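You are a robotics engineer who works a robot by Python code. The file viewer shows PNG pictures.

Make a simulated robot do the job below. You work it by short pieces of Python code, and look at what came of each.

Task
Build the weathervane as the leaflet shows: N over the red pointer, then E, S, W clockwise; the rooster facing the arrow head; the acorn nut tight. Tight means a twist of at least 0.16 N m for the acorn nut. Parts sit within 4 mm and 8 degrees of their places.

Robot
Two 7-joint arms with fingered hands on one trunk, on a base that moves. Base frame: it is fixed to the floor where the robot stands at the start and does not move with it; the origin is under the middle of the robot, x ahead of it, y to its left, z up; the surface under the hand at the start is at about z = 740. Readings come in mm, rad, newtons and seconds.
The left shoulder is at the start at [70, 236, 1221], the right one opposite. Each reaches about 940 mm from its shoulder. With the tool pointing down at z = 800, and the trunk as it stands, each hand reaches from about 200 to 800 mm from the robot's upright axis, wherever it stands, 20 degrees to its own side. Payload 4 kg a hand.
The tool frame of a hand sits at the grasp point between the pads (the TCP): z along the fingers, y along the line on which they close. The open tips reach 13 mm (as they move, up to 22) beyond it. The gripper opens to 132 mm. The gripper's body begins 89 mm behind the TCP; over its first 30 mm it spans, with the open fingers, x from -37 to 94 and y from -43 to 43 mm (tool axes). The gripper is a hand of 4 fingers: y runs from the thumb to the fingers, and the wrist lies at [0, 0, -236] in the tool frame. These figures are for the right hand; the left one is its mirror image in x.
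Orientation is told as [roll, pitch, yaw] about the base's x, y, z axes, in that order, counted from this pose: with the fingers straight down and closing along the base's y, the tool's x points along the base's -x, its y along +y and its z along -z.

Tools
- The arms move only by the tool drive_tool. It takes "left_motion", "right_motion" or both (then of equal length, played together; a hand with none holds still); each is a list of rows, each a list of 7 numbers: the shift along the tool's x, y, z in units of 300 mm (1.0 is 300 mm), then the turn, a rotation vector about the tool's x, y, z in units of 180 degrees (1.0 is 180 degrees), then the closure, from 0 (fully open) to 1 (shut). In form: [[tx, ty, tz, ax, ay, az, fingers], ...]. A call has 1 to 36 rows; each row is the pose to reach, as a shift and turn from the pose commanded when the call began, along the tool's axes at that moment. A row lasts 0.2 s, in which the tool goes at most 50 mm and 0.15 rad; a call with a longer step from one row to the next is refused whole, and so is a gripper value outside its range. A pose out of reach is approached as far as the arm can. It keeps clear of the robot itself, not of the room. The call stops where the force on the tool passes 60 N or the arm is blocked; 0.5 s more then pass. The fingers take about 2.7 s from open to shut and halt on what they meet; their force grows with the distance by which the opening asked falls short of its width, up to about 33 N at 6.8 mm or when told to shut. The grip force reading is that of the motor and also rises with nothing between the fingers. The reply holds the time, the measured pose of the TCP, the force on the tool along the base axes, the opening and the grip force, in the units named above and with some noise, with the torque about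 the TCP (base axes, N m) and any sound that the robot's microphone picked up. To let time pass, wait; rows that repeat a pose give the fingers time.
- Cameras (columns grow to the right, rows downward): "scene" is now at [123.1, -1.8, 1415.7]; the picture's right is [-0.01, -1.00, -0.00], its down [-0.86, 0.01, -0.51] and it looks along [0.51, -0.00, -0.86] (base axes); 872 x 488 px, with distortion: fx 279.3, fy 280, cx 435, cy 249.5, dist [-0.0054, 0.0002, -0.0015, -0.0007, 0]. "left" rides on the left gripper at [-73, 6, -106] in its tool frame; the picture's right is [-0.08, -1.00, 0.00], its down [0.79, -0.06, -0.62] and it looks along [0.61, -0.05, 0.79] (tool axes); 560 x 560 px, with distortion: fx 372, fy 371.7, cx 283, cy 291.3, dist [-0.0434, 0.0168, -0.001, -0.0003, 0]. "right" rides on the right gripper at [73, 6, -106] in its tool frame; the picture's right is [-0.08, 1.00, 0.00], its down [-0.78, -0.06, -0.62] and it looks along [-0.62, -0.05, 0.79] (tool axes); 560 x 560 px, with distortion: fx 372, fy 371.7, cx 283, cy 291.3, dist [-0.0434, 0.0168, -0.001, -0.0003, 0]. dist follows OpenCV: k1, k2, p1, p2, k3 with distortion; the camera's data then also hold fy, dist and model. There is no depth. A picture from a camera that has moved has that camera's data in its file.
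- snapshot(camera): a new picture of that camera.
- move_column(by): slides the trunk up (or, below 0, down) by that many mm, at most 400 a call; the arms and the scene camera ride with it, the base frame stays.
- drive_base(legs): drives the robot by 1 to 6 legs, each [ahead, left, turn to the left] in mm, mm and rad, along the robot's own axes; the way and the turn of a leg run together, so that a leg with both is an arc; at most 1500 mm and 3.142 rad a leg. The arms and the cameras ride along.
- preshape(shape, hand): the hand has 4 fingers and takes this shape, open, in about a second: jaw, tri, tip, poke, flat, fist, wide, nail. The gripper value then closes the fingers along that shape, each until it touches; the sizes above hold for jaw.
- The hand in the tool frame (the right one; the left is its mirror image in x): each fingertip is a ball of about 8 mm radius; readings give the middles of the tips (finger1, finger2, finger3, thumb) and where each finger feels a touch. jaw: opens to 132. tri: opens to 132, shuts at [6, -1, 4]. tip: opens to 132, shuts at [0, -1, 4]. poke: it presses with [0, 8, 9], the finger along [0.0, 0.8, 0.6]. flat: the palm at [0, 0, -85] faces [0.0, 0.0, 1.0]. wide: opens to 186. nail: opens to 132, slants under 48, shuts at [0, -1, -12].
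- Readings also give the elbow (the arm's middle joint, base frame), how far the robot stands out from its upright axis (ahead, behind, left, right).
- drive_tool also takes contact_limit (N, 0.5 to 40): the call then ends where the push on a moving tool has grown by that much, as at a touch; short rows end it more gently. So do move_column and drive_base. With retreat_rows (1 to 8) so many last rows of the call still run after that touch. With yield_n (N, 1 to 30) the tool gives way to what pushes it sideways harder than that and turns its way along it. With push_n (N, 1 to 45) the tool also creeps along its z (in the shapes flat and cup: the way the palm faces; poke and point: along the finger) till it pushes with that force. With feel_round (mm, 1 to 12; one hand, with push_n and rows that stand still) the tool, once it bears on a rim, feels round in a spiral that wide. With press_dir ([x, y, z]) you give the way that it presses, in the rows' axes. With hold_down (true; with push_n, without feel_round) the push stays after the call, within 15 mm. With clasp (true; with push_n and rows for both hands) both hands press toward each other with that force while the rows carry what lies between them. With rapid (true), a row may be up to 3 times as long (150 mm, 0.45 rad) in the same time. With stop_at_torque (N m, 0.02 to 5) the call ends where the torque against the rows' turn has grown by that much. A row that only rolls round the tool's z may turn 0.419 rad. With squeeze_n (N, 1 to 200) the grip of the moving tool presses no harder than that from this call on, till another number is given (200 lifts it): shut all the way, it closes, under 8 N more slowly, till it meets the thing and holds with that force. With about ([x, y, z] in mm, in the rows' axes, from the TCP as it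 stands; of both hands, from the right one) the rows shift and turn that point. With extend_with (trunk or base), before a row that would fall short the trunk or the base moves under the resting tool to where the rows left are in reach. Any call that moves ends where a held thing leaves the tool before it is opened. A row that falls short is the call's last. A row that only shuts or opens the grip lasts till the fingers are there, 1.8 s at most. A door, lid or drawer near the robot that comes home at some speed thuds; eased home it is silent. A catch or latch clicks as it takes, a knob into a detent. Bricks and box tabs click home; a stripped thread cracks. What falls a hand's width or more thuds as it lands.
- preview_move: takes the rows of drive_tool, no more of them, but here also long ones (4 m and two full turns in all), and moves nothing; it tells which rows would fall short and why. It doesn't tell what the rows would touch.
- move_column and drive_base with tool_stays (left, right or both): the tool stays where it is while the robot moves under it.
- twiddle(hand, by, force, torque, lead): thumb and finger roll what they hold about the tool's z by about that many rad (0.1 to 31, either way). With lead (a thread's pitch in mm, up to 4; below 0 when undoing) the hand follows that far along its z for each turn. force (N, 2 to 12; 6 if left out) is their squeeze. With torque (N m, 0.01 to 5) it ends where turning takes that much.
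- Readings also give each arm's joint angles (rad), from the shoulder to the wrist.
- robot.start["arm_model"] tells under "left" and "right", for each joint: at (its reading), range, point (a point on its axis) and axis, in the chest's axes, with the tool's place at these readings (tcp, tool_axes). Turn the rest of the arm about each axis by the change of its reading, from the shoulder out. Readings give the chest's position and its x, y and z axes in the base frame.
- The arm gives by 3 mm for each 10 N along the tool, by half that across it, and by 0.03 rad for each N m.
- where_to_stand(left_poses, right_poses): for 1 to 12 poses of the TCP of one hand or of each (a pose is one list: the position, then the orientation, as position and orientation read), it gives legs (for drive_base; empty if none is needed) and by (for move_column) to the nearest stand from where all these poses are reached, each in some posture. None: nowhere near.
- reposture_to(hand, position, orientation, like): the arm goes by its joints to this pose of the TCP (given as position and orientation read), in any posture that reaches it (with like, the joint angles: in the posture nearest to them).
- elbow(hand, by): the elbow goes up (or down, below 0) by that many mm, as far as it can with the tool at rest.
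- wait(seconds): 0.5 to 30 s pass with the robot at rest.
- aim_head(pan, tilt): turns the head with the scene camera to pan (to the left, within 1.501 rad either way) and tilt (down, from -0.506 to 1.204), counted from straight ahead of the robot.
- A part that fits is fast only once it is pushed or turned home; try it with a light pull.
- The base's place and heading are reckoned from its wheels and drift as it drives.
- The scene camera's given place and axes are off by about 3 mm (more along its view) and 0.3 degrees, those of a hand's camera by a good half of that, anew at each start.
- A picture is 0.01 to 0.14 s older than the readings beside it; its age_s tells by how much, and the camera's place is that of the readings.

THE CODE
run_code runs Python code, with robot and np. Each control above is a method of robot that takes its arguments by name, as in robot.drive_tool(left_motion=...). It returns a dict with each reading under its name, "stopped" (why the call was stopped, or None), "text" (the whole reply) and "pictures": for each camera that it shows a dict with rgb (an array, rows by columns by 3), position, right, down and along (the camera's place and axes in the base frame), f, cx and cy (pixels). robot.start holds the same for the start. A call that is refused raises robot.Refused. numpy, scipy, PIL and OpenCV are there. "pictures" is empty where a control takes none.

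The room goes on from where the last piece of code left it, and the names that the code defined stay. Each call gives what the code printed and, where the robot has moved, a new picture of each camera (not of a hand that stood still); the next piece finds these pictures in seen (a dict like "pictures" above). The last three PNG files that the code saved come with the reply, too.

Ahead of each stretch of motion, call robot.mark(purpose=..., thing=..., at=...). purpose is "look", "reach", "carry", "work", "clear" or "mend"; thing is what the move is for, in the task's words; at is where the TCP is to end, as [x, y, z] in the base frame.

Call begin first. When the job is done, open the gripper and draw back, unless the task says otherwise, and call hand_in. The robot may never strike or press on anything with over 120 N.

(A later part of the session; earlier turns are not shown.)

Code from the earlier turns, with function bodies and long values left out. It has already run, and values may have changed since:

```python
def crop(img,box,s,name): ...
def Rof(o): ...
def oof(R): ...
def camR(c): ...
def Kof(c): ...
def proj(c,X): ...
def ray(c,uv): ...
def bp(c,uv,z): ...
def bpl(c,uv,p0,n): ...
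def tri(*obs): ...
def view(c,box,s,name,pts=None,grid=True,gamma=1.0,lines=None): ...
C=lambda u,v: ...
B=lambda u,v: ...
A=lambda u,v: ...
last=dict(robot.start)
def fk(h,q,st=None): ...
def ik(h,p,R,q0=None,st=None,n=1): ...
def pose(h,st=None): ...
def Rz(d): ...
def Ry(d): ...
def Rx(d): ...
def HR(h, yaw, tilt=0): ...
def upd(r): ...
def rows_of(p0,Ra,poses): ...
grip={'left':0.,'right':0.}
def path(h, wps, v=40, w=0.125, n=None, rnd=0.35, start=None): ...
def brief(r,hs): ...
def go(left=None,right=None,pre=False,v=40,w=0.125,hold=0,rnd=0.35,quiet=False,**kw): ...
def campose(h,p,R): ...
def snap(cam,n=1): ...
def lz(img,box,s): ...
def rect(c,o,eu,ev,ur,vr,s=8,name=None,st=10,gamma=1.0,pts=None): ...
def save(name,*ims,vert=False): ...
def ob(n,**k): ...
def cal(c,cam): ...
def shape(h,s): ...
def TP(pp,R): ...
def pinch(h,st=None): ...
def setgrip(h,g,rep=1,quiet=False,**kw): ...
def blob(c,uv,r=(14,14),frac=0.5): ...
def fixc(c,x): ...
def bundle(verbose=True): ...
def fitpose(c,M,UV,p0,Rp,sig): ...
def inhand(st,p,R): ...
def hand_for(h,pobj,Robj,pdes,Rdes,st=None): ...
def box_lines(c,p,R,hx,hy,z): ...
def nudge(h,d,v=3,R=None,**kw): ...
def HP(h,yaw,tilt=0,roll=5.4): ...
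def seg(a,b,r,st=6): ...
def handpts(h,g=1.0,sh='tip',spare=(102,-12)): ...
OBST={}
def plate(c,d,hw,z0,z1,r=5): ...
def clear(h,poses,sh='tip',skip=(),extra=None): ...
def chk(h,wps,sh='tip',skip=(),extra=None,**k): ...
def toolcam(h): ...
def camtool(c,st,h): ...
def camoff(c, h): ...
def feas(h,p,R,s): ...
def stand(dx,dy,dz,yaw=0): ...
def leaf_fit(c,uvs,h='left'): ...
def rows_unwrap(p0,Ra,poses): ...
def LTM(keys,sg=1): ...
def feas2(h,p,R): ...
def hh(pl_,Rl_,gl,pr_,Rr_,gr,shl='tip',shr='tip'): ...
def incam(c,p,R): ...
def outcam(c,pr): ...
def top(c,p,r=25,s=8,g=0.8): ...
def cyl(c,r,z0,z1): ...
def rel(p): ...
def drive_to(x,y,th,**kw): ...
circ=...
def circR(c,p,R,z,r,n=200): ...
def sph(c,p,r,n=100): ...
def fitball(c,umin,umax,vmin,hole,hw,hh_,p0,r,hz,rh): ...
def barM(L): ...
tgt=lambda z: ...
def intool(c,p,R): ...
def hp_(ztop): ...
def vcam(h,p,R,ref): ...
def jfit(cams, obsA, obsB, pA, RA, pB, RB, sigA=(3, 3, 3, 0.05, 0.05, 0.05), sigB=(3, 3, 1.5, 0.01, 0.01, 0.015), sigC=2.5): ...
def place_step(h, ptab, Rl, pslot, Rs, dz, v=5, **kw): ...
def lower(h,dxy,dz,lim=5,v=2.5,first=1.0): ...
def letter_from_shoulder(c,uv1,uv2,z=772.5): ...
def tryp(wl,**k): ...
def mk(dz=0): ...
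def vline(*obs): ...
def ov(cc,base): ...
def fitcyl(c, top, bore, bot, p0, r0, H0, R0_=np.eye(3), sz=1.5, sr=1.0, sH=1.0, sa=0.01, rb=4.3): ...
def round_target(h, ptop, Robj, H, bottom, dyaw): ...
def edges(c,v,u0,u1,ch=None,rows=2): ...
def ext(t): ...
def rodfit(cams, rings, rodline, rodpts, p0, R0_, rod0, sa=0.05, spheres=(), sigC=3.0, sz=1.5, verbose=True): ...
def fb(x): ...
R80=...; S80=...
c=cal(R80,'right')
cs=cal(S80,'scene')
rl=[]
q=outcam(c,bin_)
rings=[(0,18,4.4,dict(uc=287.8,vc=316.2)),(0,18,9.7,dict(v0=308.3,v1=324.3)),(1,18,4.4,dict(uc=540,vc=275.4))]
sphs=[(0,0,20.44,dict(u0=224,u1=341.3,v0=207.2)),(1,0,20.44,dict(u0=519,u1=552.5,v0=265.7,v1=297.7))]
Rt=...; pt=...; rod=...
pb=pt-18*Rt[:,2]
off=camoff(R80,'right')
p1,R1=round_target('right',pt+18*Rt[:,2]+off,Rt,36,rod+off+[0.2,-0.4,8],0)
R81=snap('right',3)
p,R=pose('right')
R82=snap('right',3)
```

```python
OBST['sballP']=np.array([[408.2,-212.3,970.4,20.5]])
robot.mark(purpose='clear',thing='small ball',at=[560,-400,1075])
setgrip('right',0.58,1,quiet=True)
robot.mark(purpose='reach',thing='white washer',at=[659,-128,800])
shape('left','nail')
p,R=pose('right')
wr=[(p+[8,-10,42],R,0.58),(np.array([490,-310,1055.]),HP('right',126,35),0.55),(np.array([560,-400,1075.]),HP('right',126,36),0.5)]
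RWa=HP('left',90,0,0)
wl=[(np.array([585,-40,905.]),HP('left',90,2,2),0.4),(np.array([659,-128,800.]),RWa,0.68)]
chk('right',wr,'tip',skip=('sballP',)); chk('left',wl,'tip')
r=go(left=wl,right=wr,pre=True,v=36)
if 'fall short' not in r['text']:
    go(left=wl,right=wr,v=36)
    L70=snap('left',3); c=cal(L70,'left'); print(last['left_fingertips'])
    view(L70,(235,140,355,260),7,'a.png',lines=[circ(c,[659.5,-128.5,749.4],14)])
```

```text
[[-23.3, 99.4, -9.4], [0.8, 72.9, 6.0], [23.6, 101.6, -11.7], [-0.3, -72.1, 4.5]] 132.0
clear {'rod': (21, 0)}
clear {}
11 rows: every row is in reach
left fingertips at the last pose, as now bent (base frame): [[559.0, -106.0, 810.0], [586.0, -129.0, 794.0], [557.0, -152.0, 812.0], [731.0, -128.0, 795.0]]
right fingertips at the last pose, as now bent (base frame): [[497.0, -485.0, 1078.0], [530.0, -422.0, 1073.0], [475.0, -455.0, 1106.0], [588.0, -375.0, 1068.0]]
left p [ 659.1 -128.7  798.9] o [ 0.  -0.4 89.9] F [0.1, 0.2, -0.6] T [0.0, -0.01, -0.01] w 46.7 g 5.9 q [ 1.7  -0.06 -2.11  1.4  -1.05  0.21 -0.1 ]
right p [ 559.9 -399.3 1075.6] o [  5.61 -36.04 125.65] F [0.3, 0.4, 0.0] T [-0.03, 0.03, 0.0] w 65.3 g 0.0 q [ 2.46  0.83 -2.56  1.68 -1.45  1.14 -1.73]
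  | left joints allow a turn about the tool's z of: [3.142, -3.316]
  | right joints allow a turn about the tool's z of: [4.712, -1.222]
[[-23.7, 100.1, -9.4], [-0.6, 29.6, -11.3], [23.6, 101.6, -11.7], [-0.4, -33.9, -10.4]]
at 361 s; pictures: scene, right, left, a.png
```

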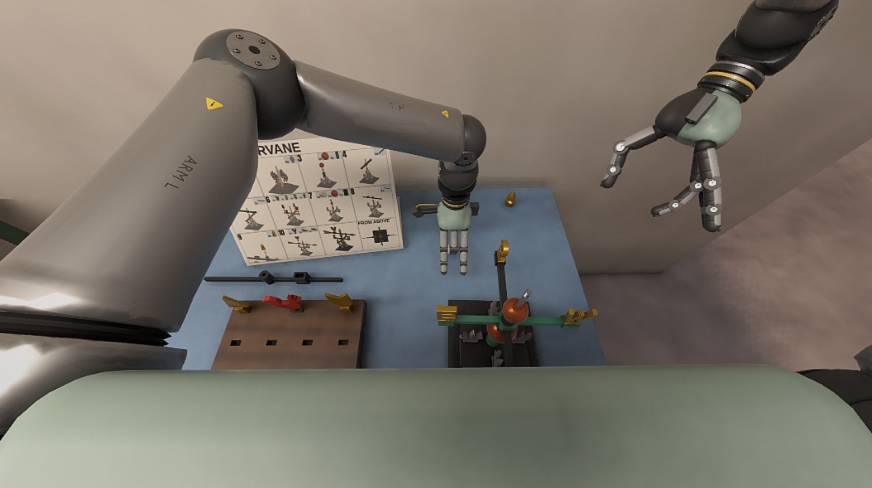

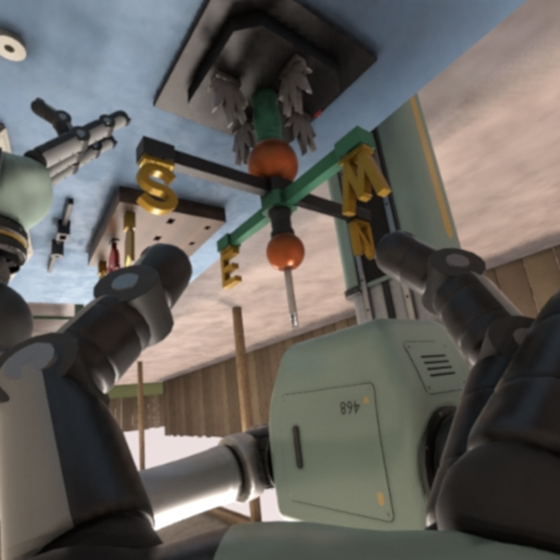

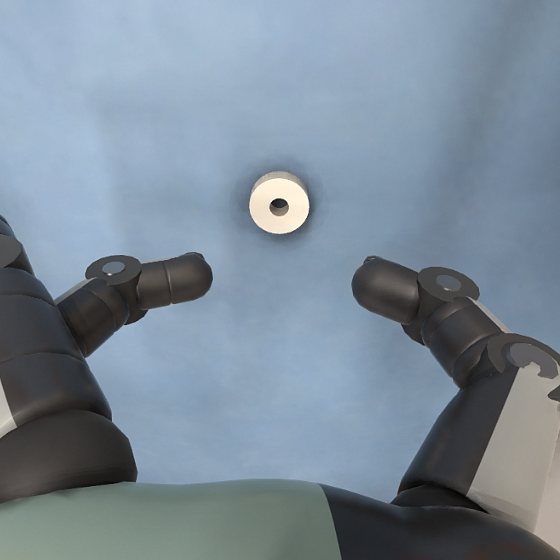

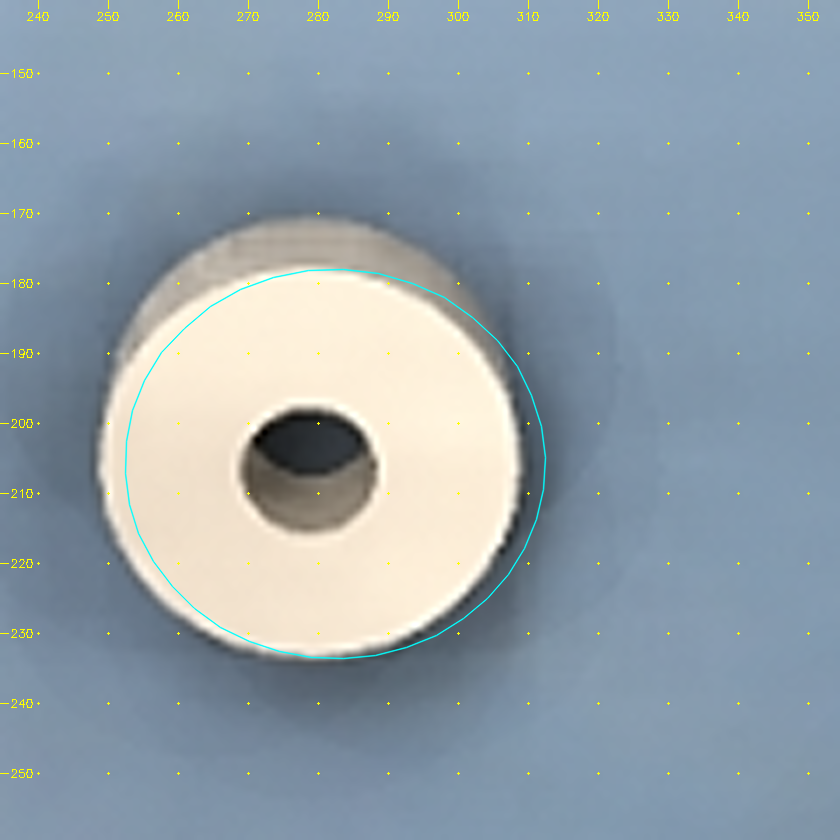

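```python
off=camoff(L70,'left'); print(off)
pw,Rw,rw,Hw=fitcyl(c,(248.3,309,177.5,233.5),(278.7,206.8),(None,None,170.3),np.array([659,-128,749.4]),14,9.4,rb=4.5,sH=2)
RWa=HP('left',90,0,0.8)
mid=np.array([-0.4,-1.7,-11.0])
tw=lambda z: np.r_[(pw+off)[:2],z]-RWa@mid
robot.mark(purpose='reach',thing='white washer',at=[float(v) for v in tw(748)])
go(left=[(tw(775),RWa,0.70),(tw(754.5),RWa,0.71)],v=16)
L71=snap('left',3); c=cal(L71,'left'); p,R=pose('left'); print(last['left_fingertips']); print(p-camoff(L71,'left')+np.array(last['left_fingertips'])@R.T,camoff(L71,'left'))
view(L71,(170,190,400,330),4,'a.png',lines=[circ(c,pw,rw)])
```

```text
[0.23 0.07 0.51]
top [ 657.77 -128.52  749.41] r,H [14.11  9.06] axis [ 0. -0.  1.] res [ 0.1 -0.  -0.   0.1 -0.  -0.1 -0. ]
left p [ 657.8 -129.5  744.2] o [ 0.74  0.4  89.9 ] F [0.3, -0.7, 0.4] T [0.03, 0.0, 0.0] w 39.7 g 0.0 q [ 1.59 -0.08 -2.16  1.31 -0.99  0.17 -0.14]
  | left joints allow a turn about the tool's z of: [3.142, -3.491]
[[-23.1, 99.2, -8.8], [0.2, 27.1, -11.4], [24.0, 98.2, -8.9], [0.2, -28.2, -11.9]]
[[ 557.65 -107.    754.17]
 [ 629.74 -130.42  756.  ]
 [ 558.57 -154.1   754.59]
 [ 685.04 -130.52  755.78]] [ 1.11  0.85 -0.04]
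at 362 s; pictures: scene, left, a.png
```

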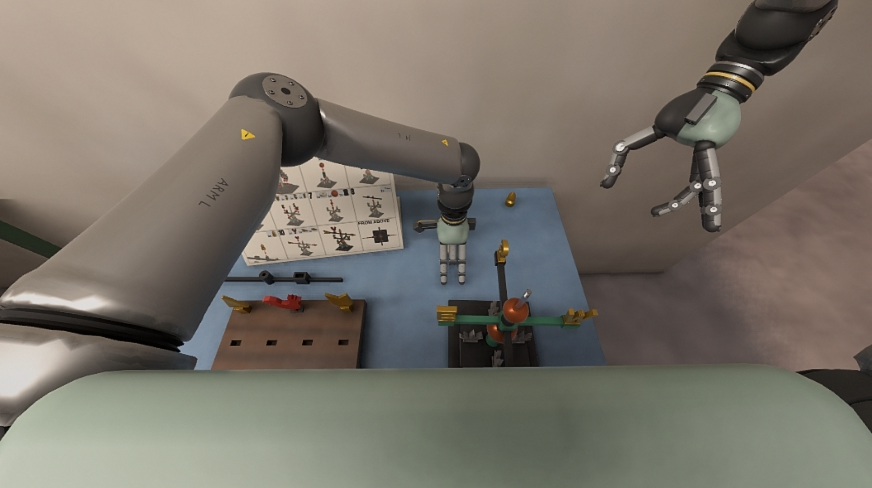

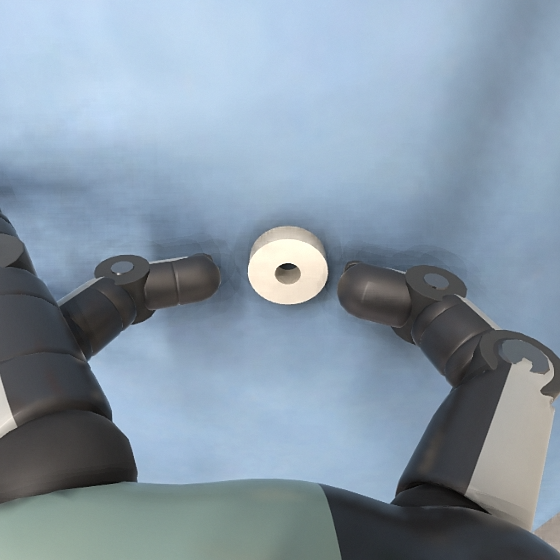

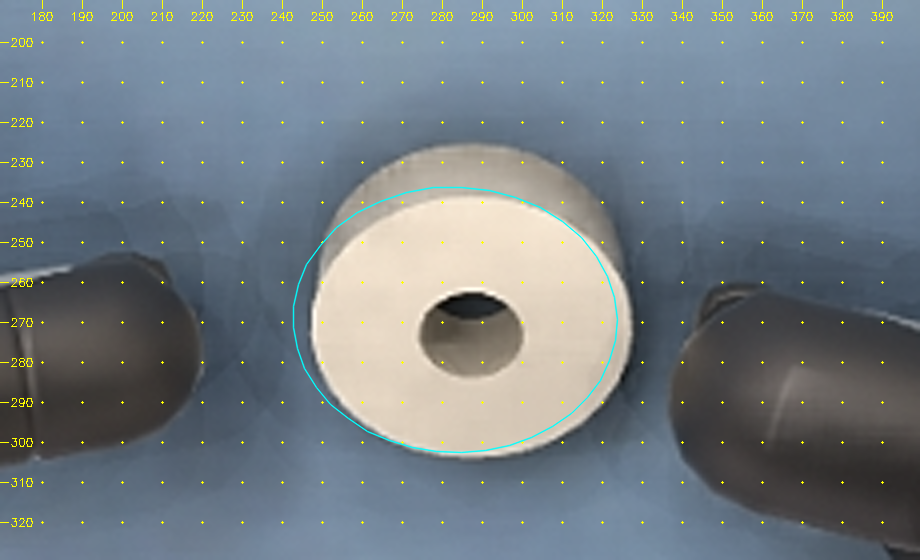

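```python
p,R=pose('left'); R2=HP('left',90,0,1.8)
d=np.array([1.7,1.3,0])+R@mid-R2@mid
go(left=[(p+d-[0,0,3],R2,0.71),(p+d-[0,0,11],R2,0.71)],v=2.5,rnd=0.2,contact_limit=2.5)
p,R=pose('left'); print(last['left_fingertips']); print(p+np.array(last['left_fingertips'])@R.T)
L72=snap('left',2); view(L72,(170,200,400,340),4,'a.png')
```

```text
left p [ 658.2 -127.1  737.6] o [ 1.55 -0.29 90.24] F [0.3, 0.1, 0.4] T [0.01, 0.01, -0.03] w 39.4 g 0.1 q [ 1.57 -0.1  -2.17  1.27 -1.    0.19 -0.15]
STOPPED stopped in row 6 (left hand): the force on the tool changed by as much as was asked; the commanded pose now lies on the row's line, as far along as the tool got
  | left_touch: [-, -, -, [0.0, -29.1, -2.6]]
  | left joints allow a turn about the tool's z of: [3.142, -3.491]
  | stopped in row 6 (left hand): the force on the tool changed by as much as was asked; the commanded pose now lies on the row's line, as far along as the tool got
[[-23.1, 99.2, -8.8], [0.2, 27.1, -11.4], [24.0, 98.2, -8.9], [0.2, -28.2, -11.9]]
[[ 559.18 -104.47  749.19]
 [ 631.42 -127.47  749.73]
 [ 560.38 -151.57  749.03]
 [ 686.71 -127.24  748.73]]
at 364 s; pictures: scene, left, a.png
```

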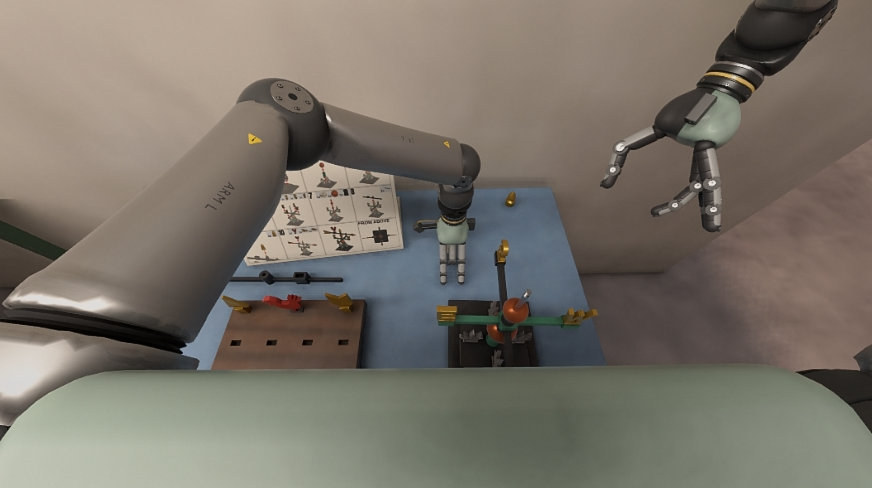

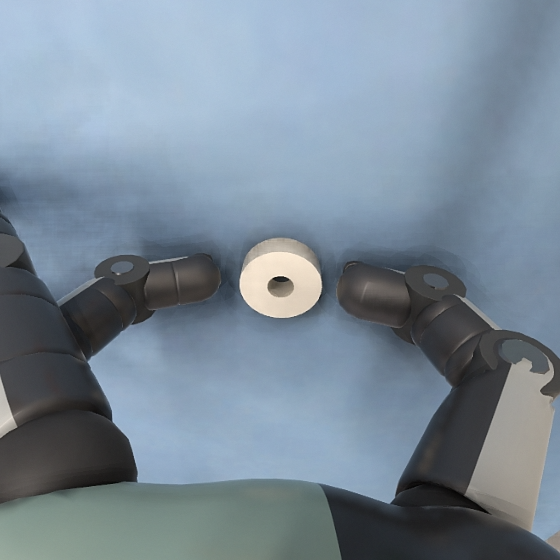

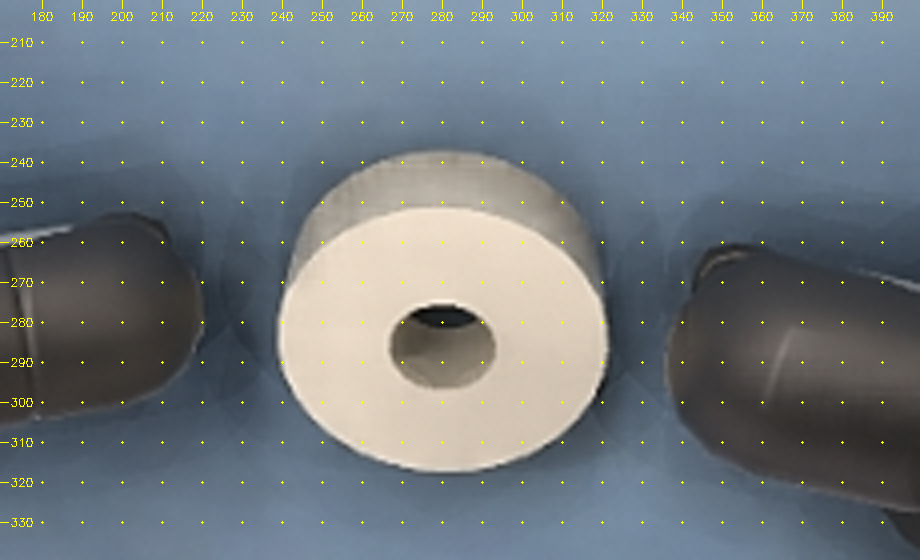

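```python
r=upd(robot.drive_tool(left_motion=[[0,0,0,0,0,0,0.71]]*2+[[0,0,0,0,0,0,0.9]]*2,squeeze_n=5,push_n=3)); grip['left']=0.9; brief(r,['left']); print(last['left_fingertips'])
p,R=pose('left'); print(p+np.array(last['left_fingertips'])@R.T)
L73=snap('left',3); view(L73,(170,200,400,340),4,'a.png')
```

```text
left p [ 655.8 -128.1  737.6] o [ 2.18 -0.11 90.18] F [-2.4, 0.1, 5.4] T [0.02, 0.44, -0.02] w 22.2 g 4.9 q [ 1.57 -0.1  -2.17  1.26 -1.    0.21 -0.16]
  | left_touch: [[-22.5, 93.0, 1.7], [0.6, 12.7, -10.6], [23.6, 93.1, 2.1], [0.4, -16.1, -11.7]]
  | left joints allow a turn about the tool's z of: [3.142, -3.491]
[[-23.3, 94.0, -4.8], [0.2, 18.1, -11.4], [22.7, 93.3, -5.5], [-0.8, -23.6, -13.0]]
[[ 561.98 -105.12  746.01]
 [ 638.15 -128.38  749.68]
 [ 562.85 -151.12  746.6 ]
 [ 679.87 -127.25  749.7 ]]
at 366 s; pictures: scene, left, a.png
```

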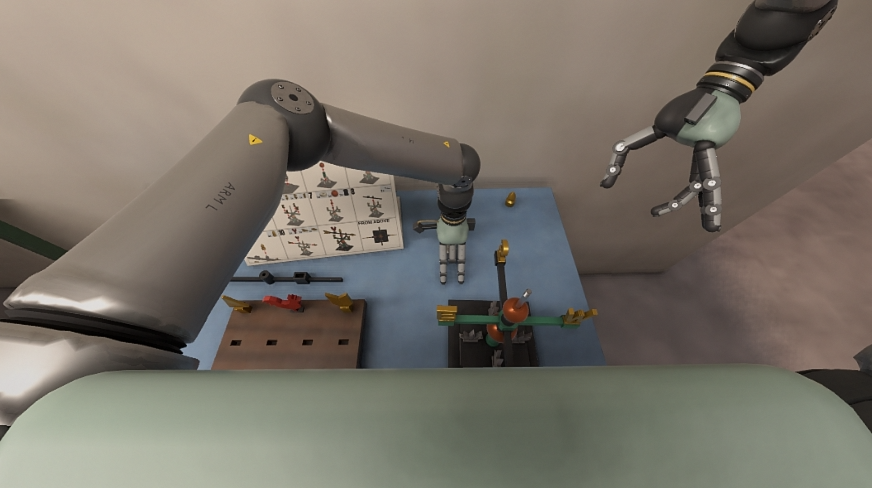

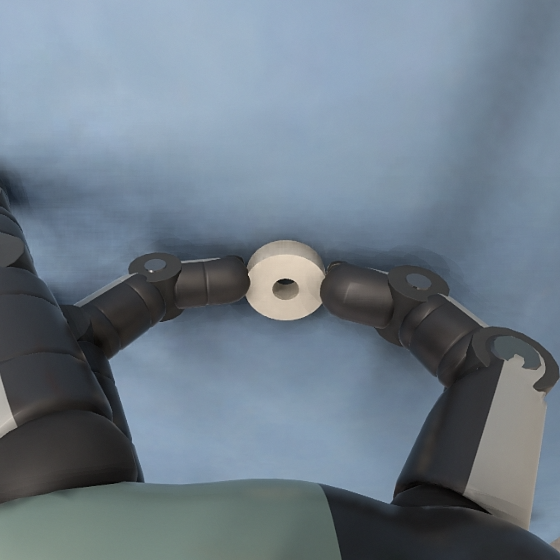

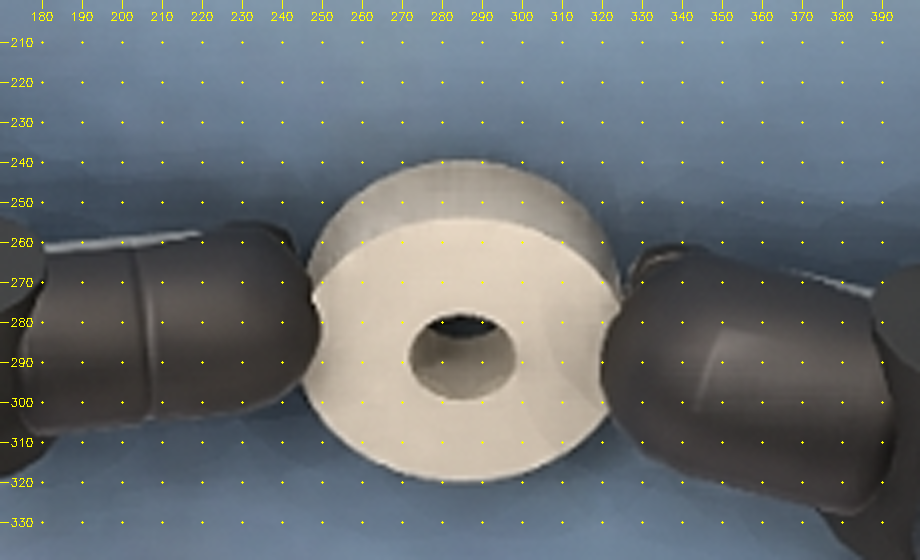

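```python
robot.mark(purpose='carry',thing='white washer',at=[407,-212,1060])
p,R=pose('left'); go(left=[(p+[0,0,22],R,0.9)],v=7)
print(last['left_fingertips'])
L74=snap('left',3); R83=snap('right',3); a_=view(L74,(200,210,370,340),4,None); b_=view(R83,(0,10,90,100),6,None); save('a.png',a_,b_)
```

```text
left p [ 657.9 -127.6  758.9] o [ 1.83 -0.17 90.18] F [-0.4, 0.2, -0.1] T [0.02, 0.02, -0.01] w 22.0 g 5.2 q [ 1.61 -0.08 -2.15  1.31 -1.02  0.21 -0.14]
  | left_touch: [-, [-0.3, 12.3, -10.8], -, [1.4, -15.8, -12.5]]
  | left joints allow a turn about the tool's z of: [3.142, -3.316]
[[-23.3, 91.3, -3.1], [0.2, 18.1, -11.4], [22.0, 87.9, -0.4], [-0.8, -23.6, -13.0]]
at 367 s; pictures: scene, left, a.png
```

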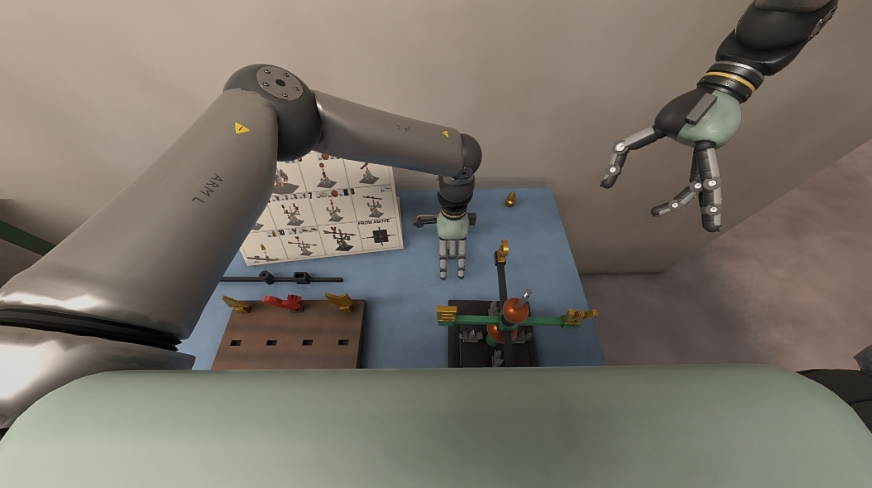

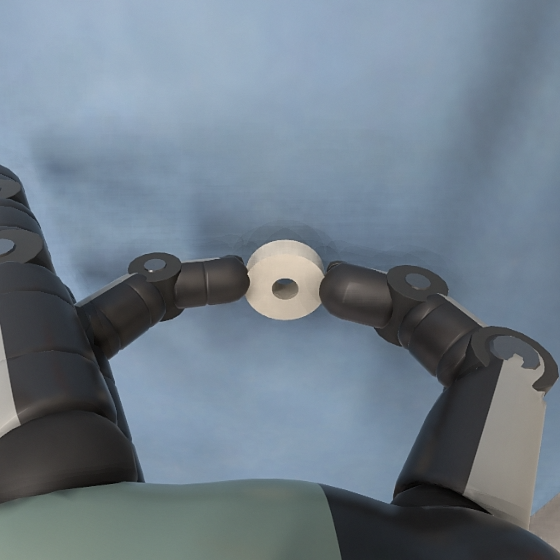

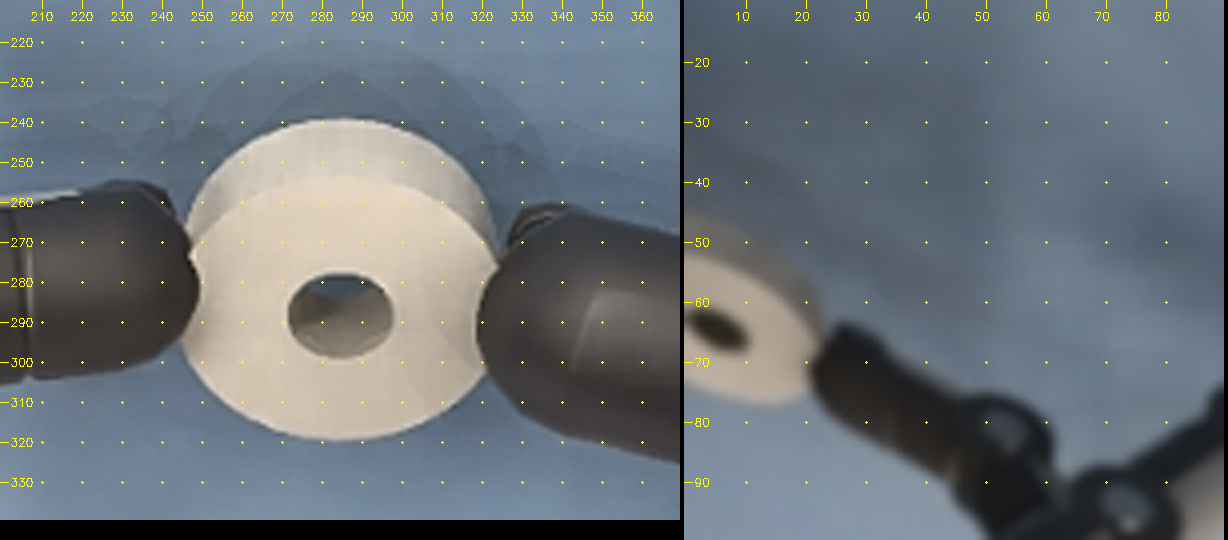

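```python
c=cal(L74,'left'); off=camoff(L74,'left')
pw,Rw,rw,Hw=fitcyl(c,(None,None,253.3,319.5),(284.7,288.2),(None,None,238.7),np.array([659,-128,770.5]),14.11,9.06,rb=4.5,sr=0.05,sH=0.1,sa=0.02,sz=3)
wain=incam(c,pw,Rw)
pd,Rd=round_target('left',pw+off,Rw,9.06,np.array([406.8,-212.4,1050.7+13]),0)
print(pd,np.degrees(oof(Rd)))
p,R=pose('left'); OBST.pop('washer',None)
wl=[(np.array([650,-128,930.]),R,0.9),(np.array([590,-150,1078.]),R,0.9),(np.array([450,-200,1078.]),Rd,0.9),(pd,Rd,0.9)]
chk('left',wl+[(pd-[0,0,76],Rd,0.75)],'tip',skip=('sballP','spacerP')); r=go(left=wl+[(pd-[0,0,76],Rd,0.9)],v=26,pre=True)
print(min(hh(a_,b_,0.8,*pose('right'),0.5)[0] for a_,b_,_ in path('left',wl,30,0.1)))
if 'every row' in r['text']:
    go(left=wl,v=26,w=0.08)
    L75=snap('left',3); R84=snap('right',3); S84=snap('scene',4)
    view(L75,(220,160,350,330),5,'a.png')
    view(R84,(255,295,335,365),10,'b.png',gamma=0.8)
    view(S84,(500,255,570,335),10,'c.png',gamma=0.7)
```

```text
top [ 661.92 -127.47  771.03] r,H [14.11  9.07] axis [ 0. -0.  1.] res [-0.1 -0.1 -0.   0.1  0.1]
[ 404.82 -211.54 1061.27] [ 1.82  0.02 90.18]
clear {'table': (9, 0), 'rod': (-5, 52)}
25 rows: every row is in reach
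left fingertips at the last pose, as now bent (base frame): [[313.0, -189.0, 991.0], [386.0, -212.0, 997.0], [316.0, -235.0, 989.0], [427.0, -211.0, 998.0]]
173.3
left p [ 655.6 -129.2  820. ] o [ 1.83 -0.17 90.18] F [-0.2, 0.0, 0.1] T [0.01, 0.03, 0.01] w 13.5 g 4.7 q [ 1.71 -0.04 -2.06  1.41 -1.11  0.24 -0.11]
STOPPED stopped in row 5 (left hand): the held thing left the tool; the commanded pose is now the measured one
  | left joints allow a turn about the tool's z of: [3.142, -3.316]
  | stopped in row 5 (left hand): the held thing left the tool; the commanded pose is now the measured one
at 369 s; pictures: scene, left, a.png, b.png, c.png
```

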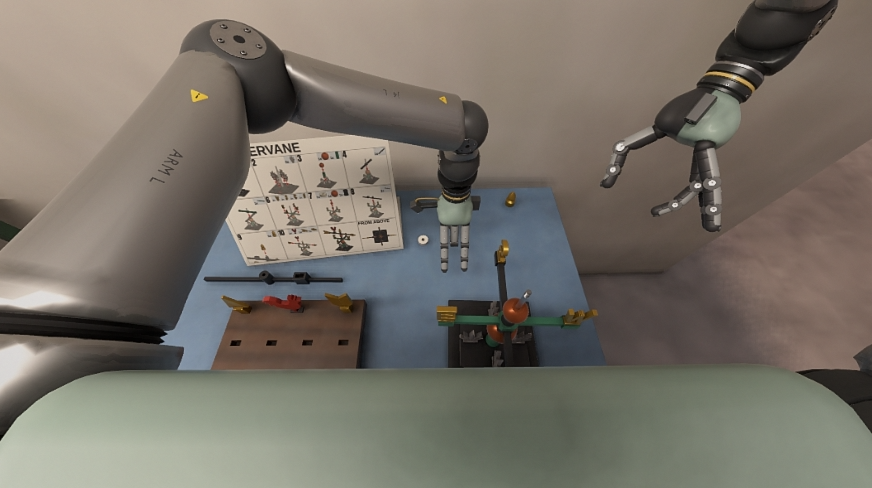

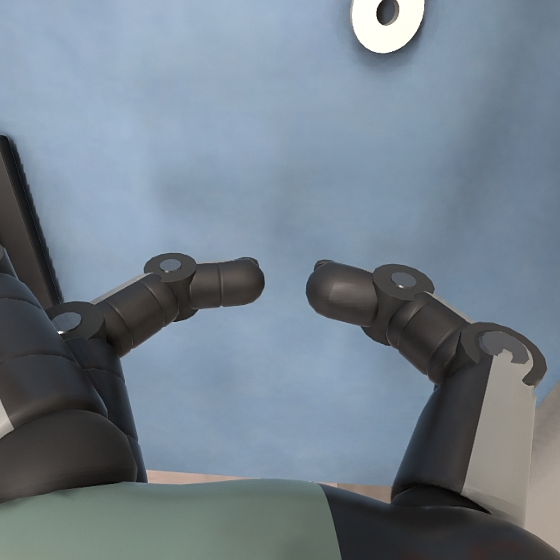

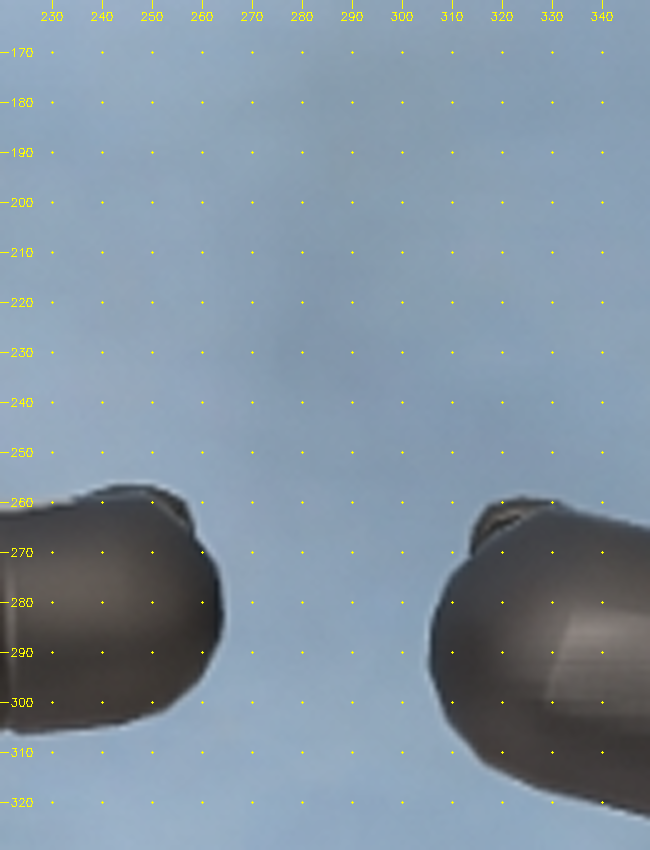

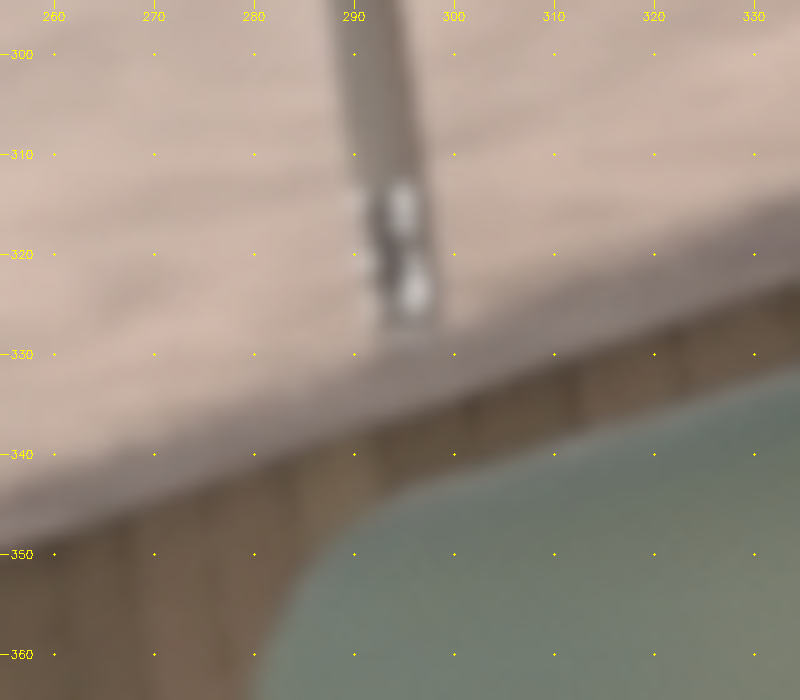

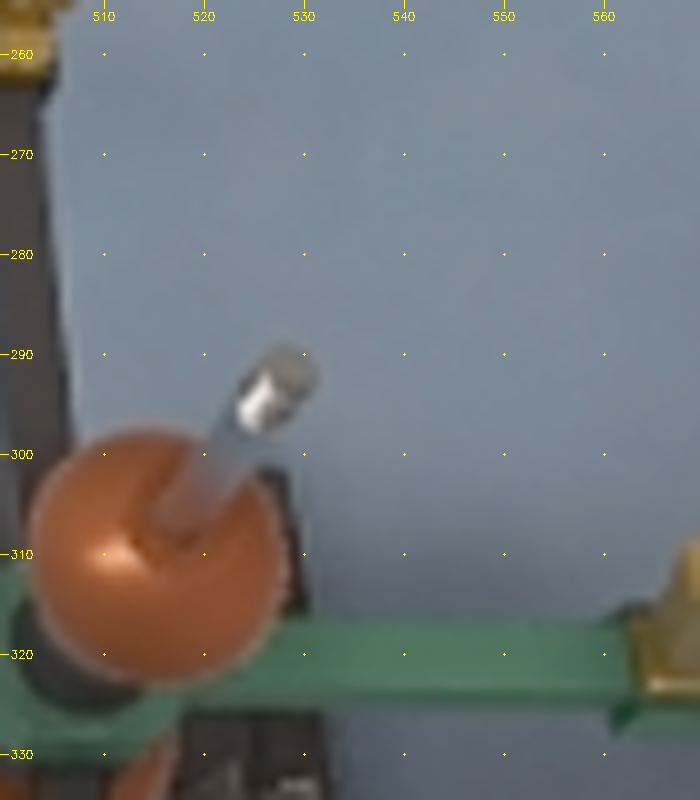

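```python
print(last.get('heard'))
c=cal(L75,'left'); cs=cal(S84,'scene')
pw=bp(c,(387.3,9.5),749.2); print(pw,bp(cs,(422.7,239.3),749.2))
view(S84,(380,215,470,285),9,'a.png')
RWa=HP('left',90,0,1.2)
wl=[(TP(np.r_[pw[:2],790],RWa),RWa,0.66)]
chk('left',wl+[(TP(np.r_[pw[:2],749],RWa),RWa,0.7)],'tip')
robot.mark(purpose='mend',thing='white washer',at=[float(v) for v in wl[0][0]])
shape('left','tip')
go(left=wl,v=18)
L76=snap('left',3); c=cal(L76,'left'); print(last['left_fingertips'])
view(L76,(235,140,355,260),7,'b.png',lines=[circ(c,pw,14.1)])
```

```text
thud
[687.68 -49.33 749.2 ] [687.86 -51.   749.2 ]
clear {'table': (-2, 14)}
[[-23.1, 101.7, -10.8], [0.5, 68.4, 7.2], [23.1, 102.2, -11.5], [0.8, -70.8, 5.6]] 130.1
left p [687.8 -49.4 794.9] o [ 0.92  0.23 90.07] F [-0.6, 0.3, 0.5] T [0.02, 0.0, 0.01] w 58.5 g 0.0 q [ 1.69  0.13 -2.13  1.44 -1.04  0.2  -0.24]
  | left joints allow a turn about the tool's z of: [2.967, -3.491]
[[-22.4, 102.0, -13.2], [-0.2, 32.6, 4.9], [23.1, 102.2, -11.5], [0.5, -42.9, 3.8]]
at 372 s; pictures: scene, left, a.png, b.png
```

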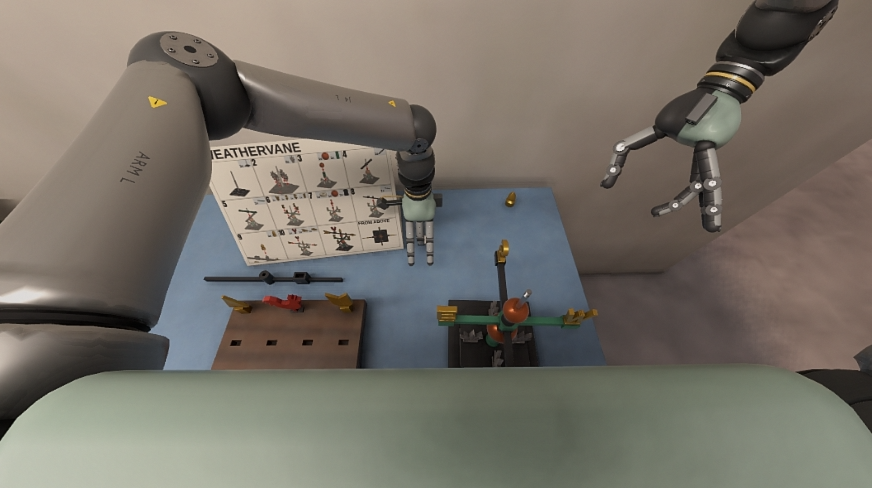

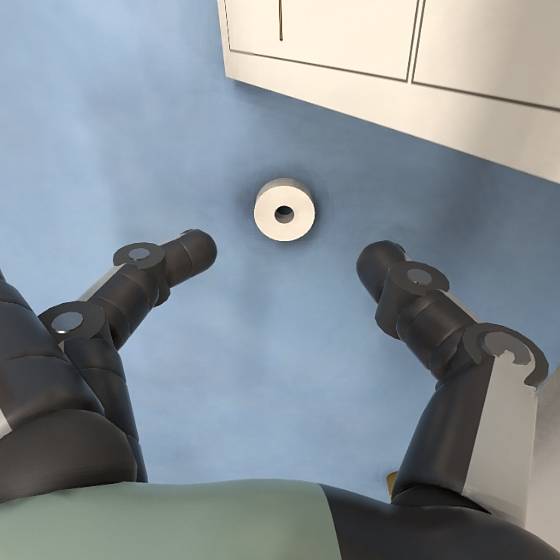

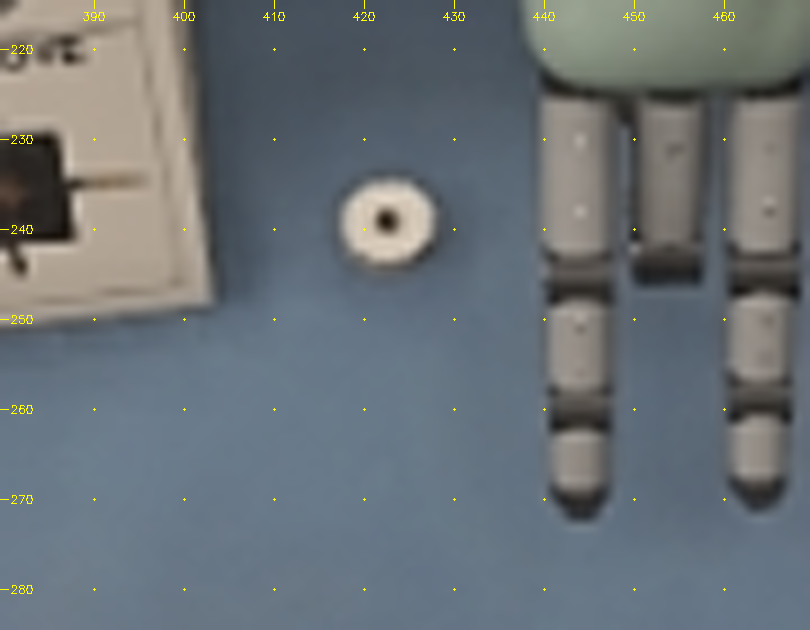

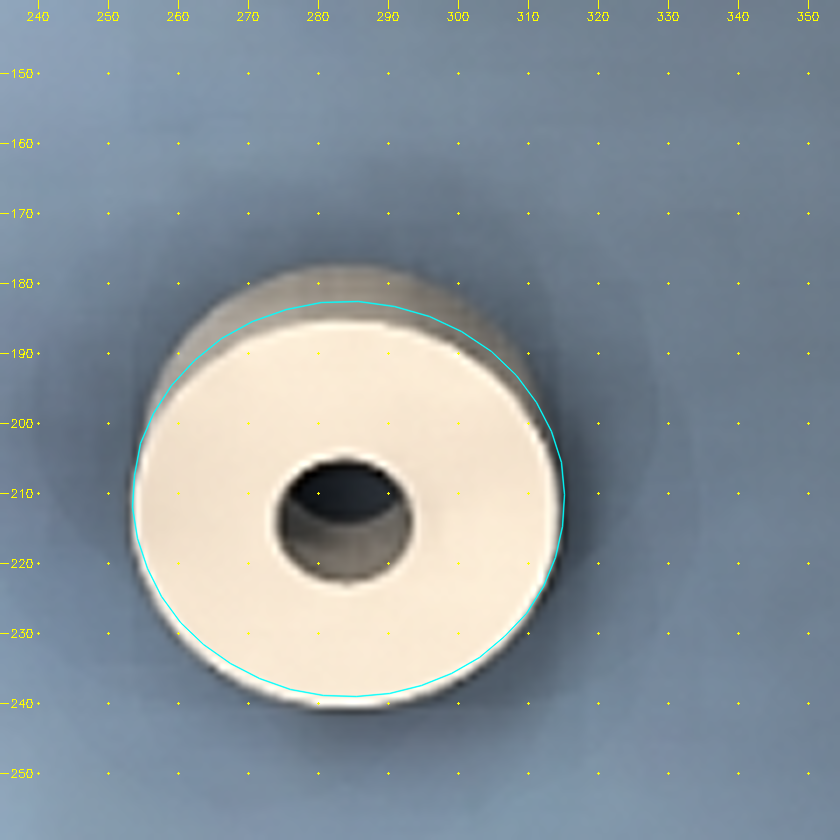

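```python
off=camoff(L76,'left'); print(off)
pw,Rw,rw,Hw=fitcyl(c,(253.3,314.5,185,240.8),(283.8,213.8),(None,None,177),pw,14.11,9.06,rb=4.5,sr=0.1,sH=0.2)
RWa=HP('left',90,0,1.5); mid=np.array([0,-0.7,4.0])
tw=lambda z: np.r_[(pw+off)[:2],z]-RWa@mid
go(left=[(tw(770),RWa,0.70),(tw(752.5),RWa,0.72)],v=14,squeeze_n=12)
L77=snap('left',3); c=cal(L77,'left'); p,R=pose('left'); print(last['left_fingertips']); print(p-camoff(L77,'left')+np.array(last['left_fingertips'])@R.T,camoff(L77,'left'))
view(L77,(190,200,380,330),5,'a.png',lines=[circ(c,pw,rw)])
```

```text
[ 1.01 -0.41  1.19]
top [687.57 -50.52 748.81] r,H [14.09  9.07] axis [-0. -0.  1.] res [-0.1  0.  -0.2 -0.1  0.   0.2  0. ]
left p [687.6 -50.4 756.2] o [ 1.43  0.17 90.24] F [-0.1, -0.7, 0.1] T [-0.01, -0.02, 0.0] w 38.0 g 0.1 q [ 1.62  0.09 -2.17  1.36 -1.    0.19 -0.27]
  | left joints allow a turn about the tool's z of: [2.967, -3.491]
[[-23.3, 101.0, -10.9], [-0.1, 26.1, 4.5], [23.0, 102.9, -13.2], [0.0, -29.5, 4.2]]
[[588.56 -29.49 769.35]
 [663.15 -52.42 752.16]
 [586.92 -75.79 771.84]
 [718.74 -52.29 751.07]] [-1.76  2.    0.2 ]
at 373 s; pictures: scene, left, a.png
```

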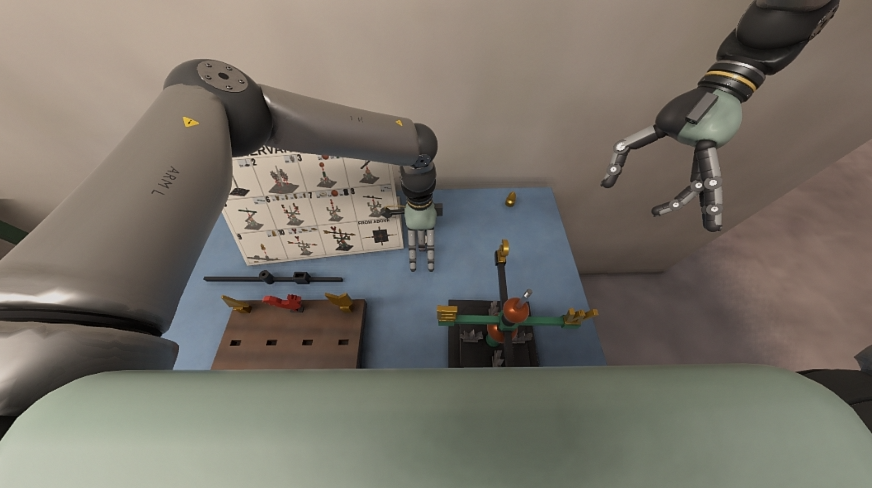

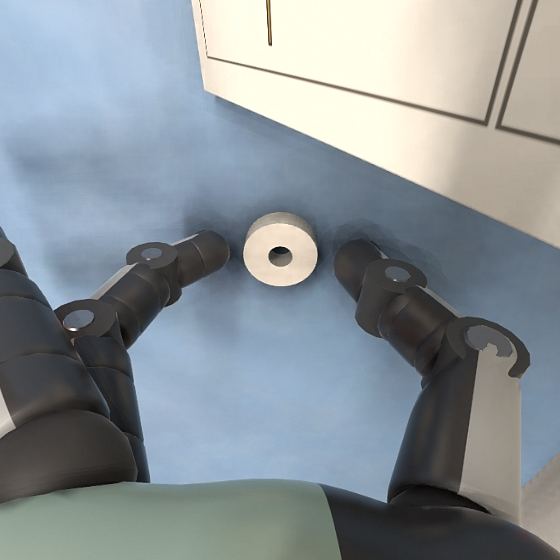

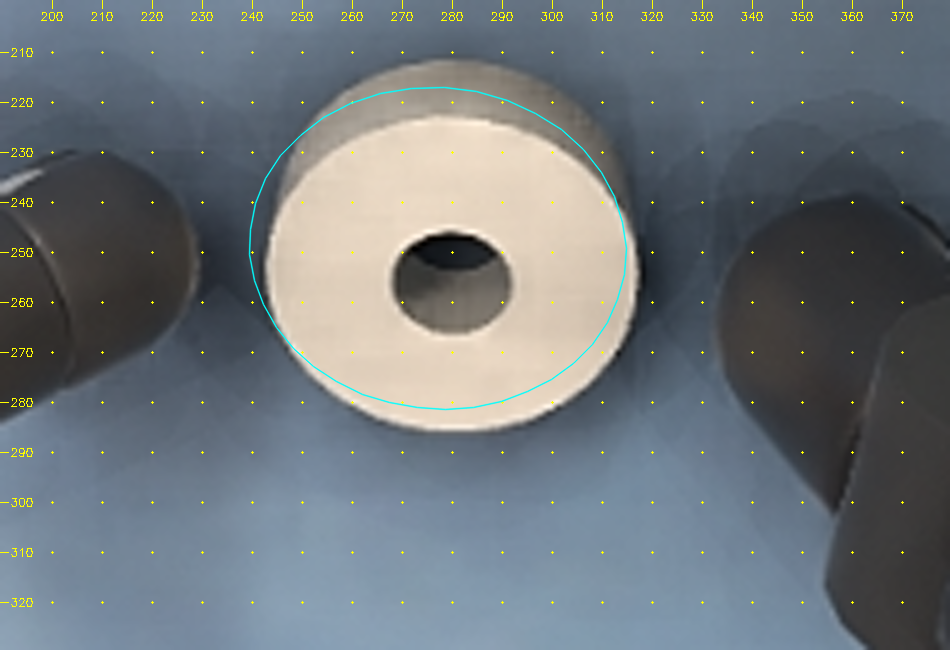

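```python
pw2,Rw,rw,Hw=fitcyl(c,(242.7,317.3,222.5,286),(280,256.3),(None,None,211),pw,14.11,9.06,rb=4.5,sr=0.05,sH=0.1,sz=3)
ft=p-camoff(L77,'left')+np.array(last['left_fingertips'])@R.T
view(L77,(170,200,400,330),5,'a.png',lines=[sph(c,ft[1],8),sph(c,ft[3],8)])
print((ft[1]+ft[3])/2-pw2)
```

```text
top [688.85 -52.53 749.01] r,H [14.11  9.07] axis [-0.  0.  1.] res [-0.1  0.2  0.1 -0.  -0.  -0.3  0.2]
[2.09 0.17 2.6 ]
at 373 s; pictures: a.png
```

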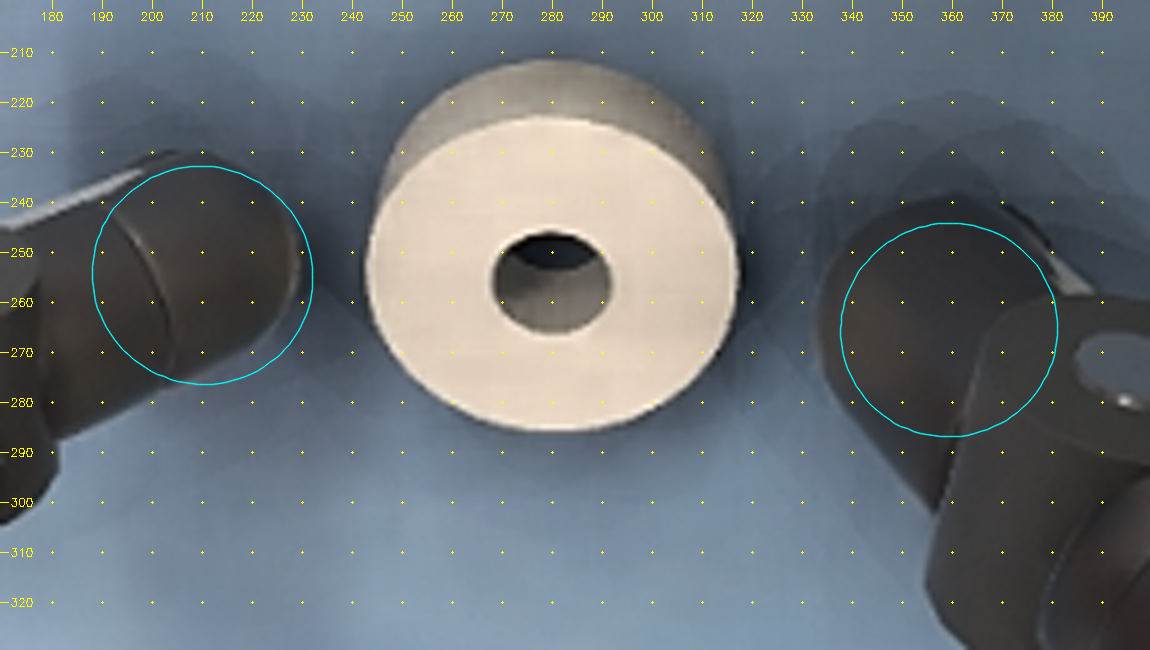

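```python
p,R=pose('left'); R2=HP('left',90.2,0,-0.3)
d=np.array([-0.5,-0.7,0])+R@mid-R2@mid
go(left=[(p+d-[0,0,1.5],R2,0.74),(p+d-[0,0,7],R2,0.75)],v=2.0,rnd=0.2,contact_limit=3.0)
r=upd(robot.drive_tool(left_motion=[[0,0,0.8/300,0,0,0,0.88]]*2,squeeze_n=8)); grip['left']=0.88; brief(r,['left']); print(last['left_fingertips'])
p,R=pose('left'); print(p+np.array(last['left_fingertips'])@R.T)
L78=snap('left',3); view(L78,(190,200,380,330),5,'a.png')
```

```text
left p [686.6 -52.3 754. ] o [-0.17 -0.46 89.73] F [0.7, 0.5, 0.6] T [0.0, 0.0, -0.01] w 29.1 g 10.8 q [ 1.62  0.09 -2.17  1.38 -1.    0.15 -0.25]
STOPPED stopped in row 4 (left hand): the force on the tool changed by as much as was asked; the commanded pose now lies on the row's line, as far along as the tool got
  | left_touch: [-, [-0.7, 11.0, 3.2], -, [0.8, -15.9, 4.9]]
  | left joints allow a turn about the tool's z of: [2.967, -3.491]
  | stopped in row 4 (left hand): the force on the tool changed by as much as was asked; the commanded pose now lies on the row's line, as far along as the tool got
left p [686.4 -52.3 754.3] o [-0.17 -0.46 89.73] F [1.3, 0.3, 2.5] T [0.0, 0.0, -0.01] w 25.3 g 7.8 q [ 1.62  0.09 -2.17  1.38 -1.    0.15 -0.25]
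  | left_touch: [-, [-0.5, 12.6, 4.7], -, [1.5, -14.8, 5.2]]
  | left joints allow a turn about the tool's z of: [2.967, -3.491]
[[-23.0, 79.5, 3.5], [0.1, 17.1, 4.5], [22.6, 82.7, 3.0], [-0.5, -21.9, 3.0]]
[[607.02 -28.89 750.75]
 [669.31 -52.28 749.75]
 [603.6  -74.48 750.87]
 [708.31 -51.88 751.37]]
at 375 s; pictures: scene, left, a.png
```

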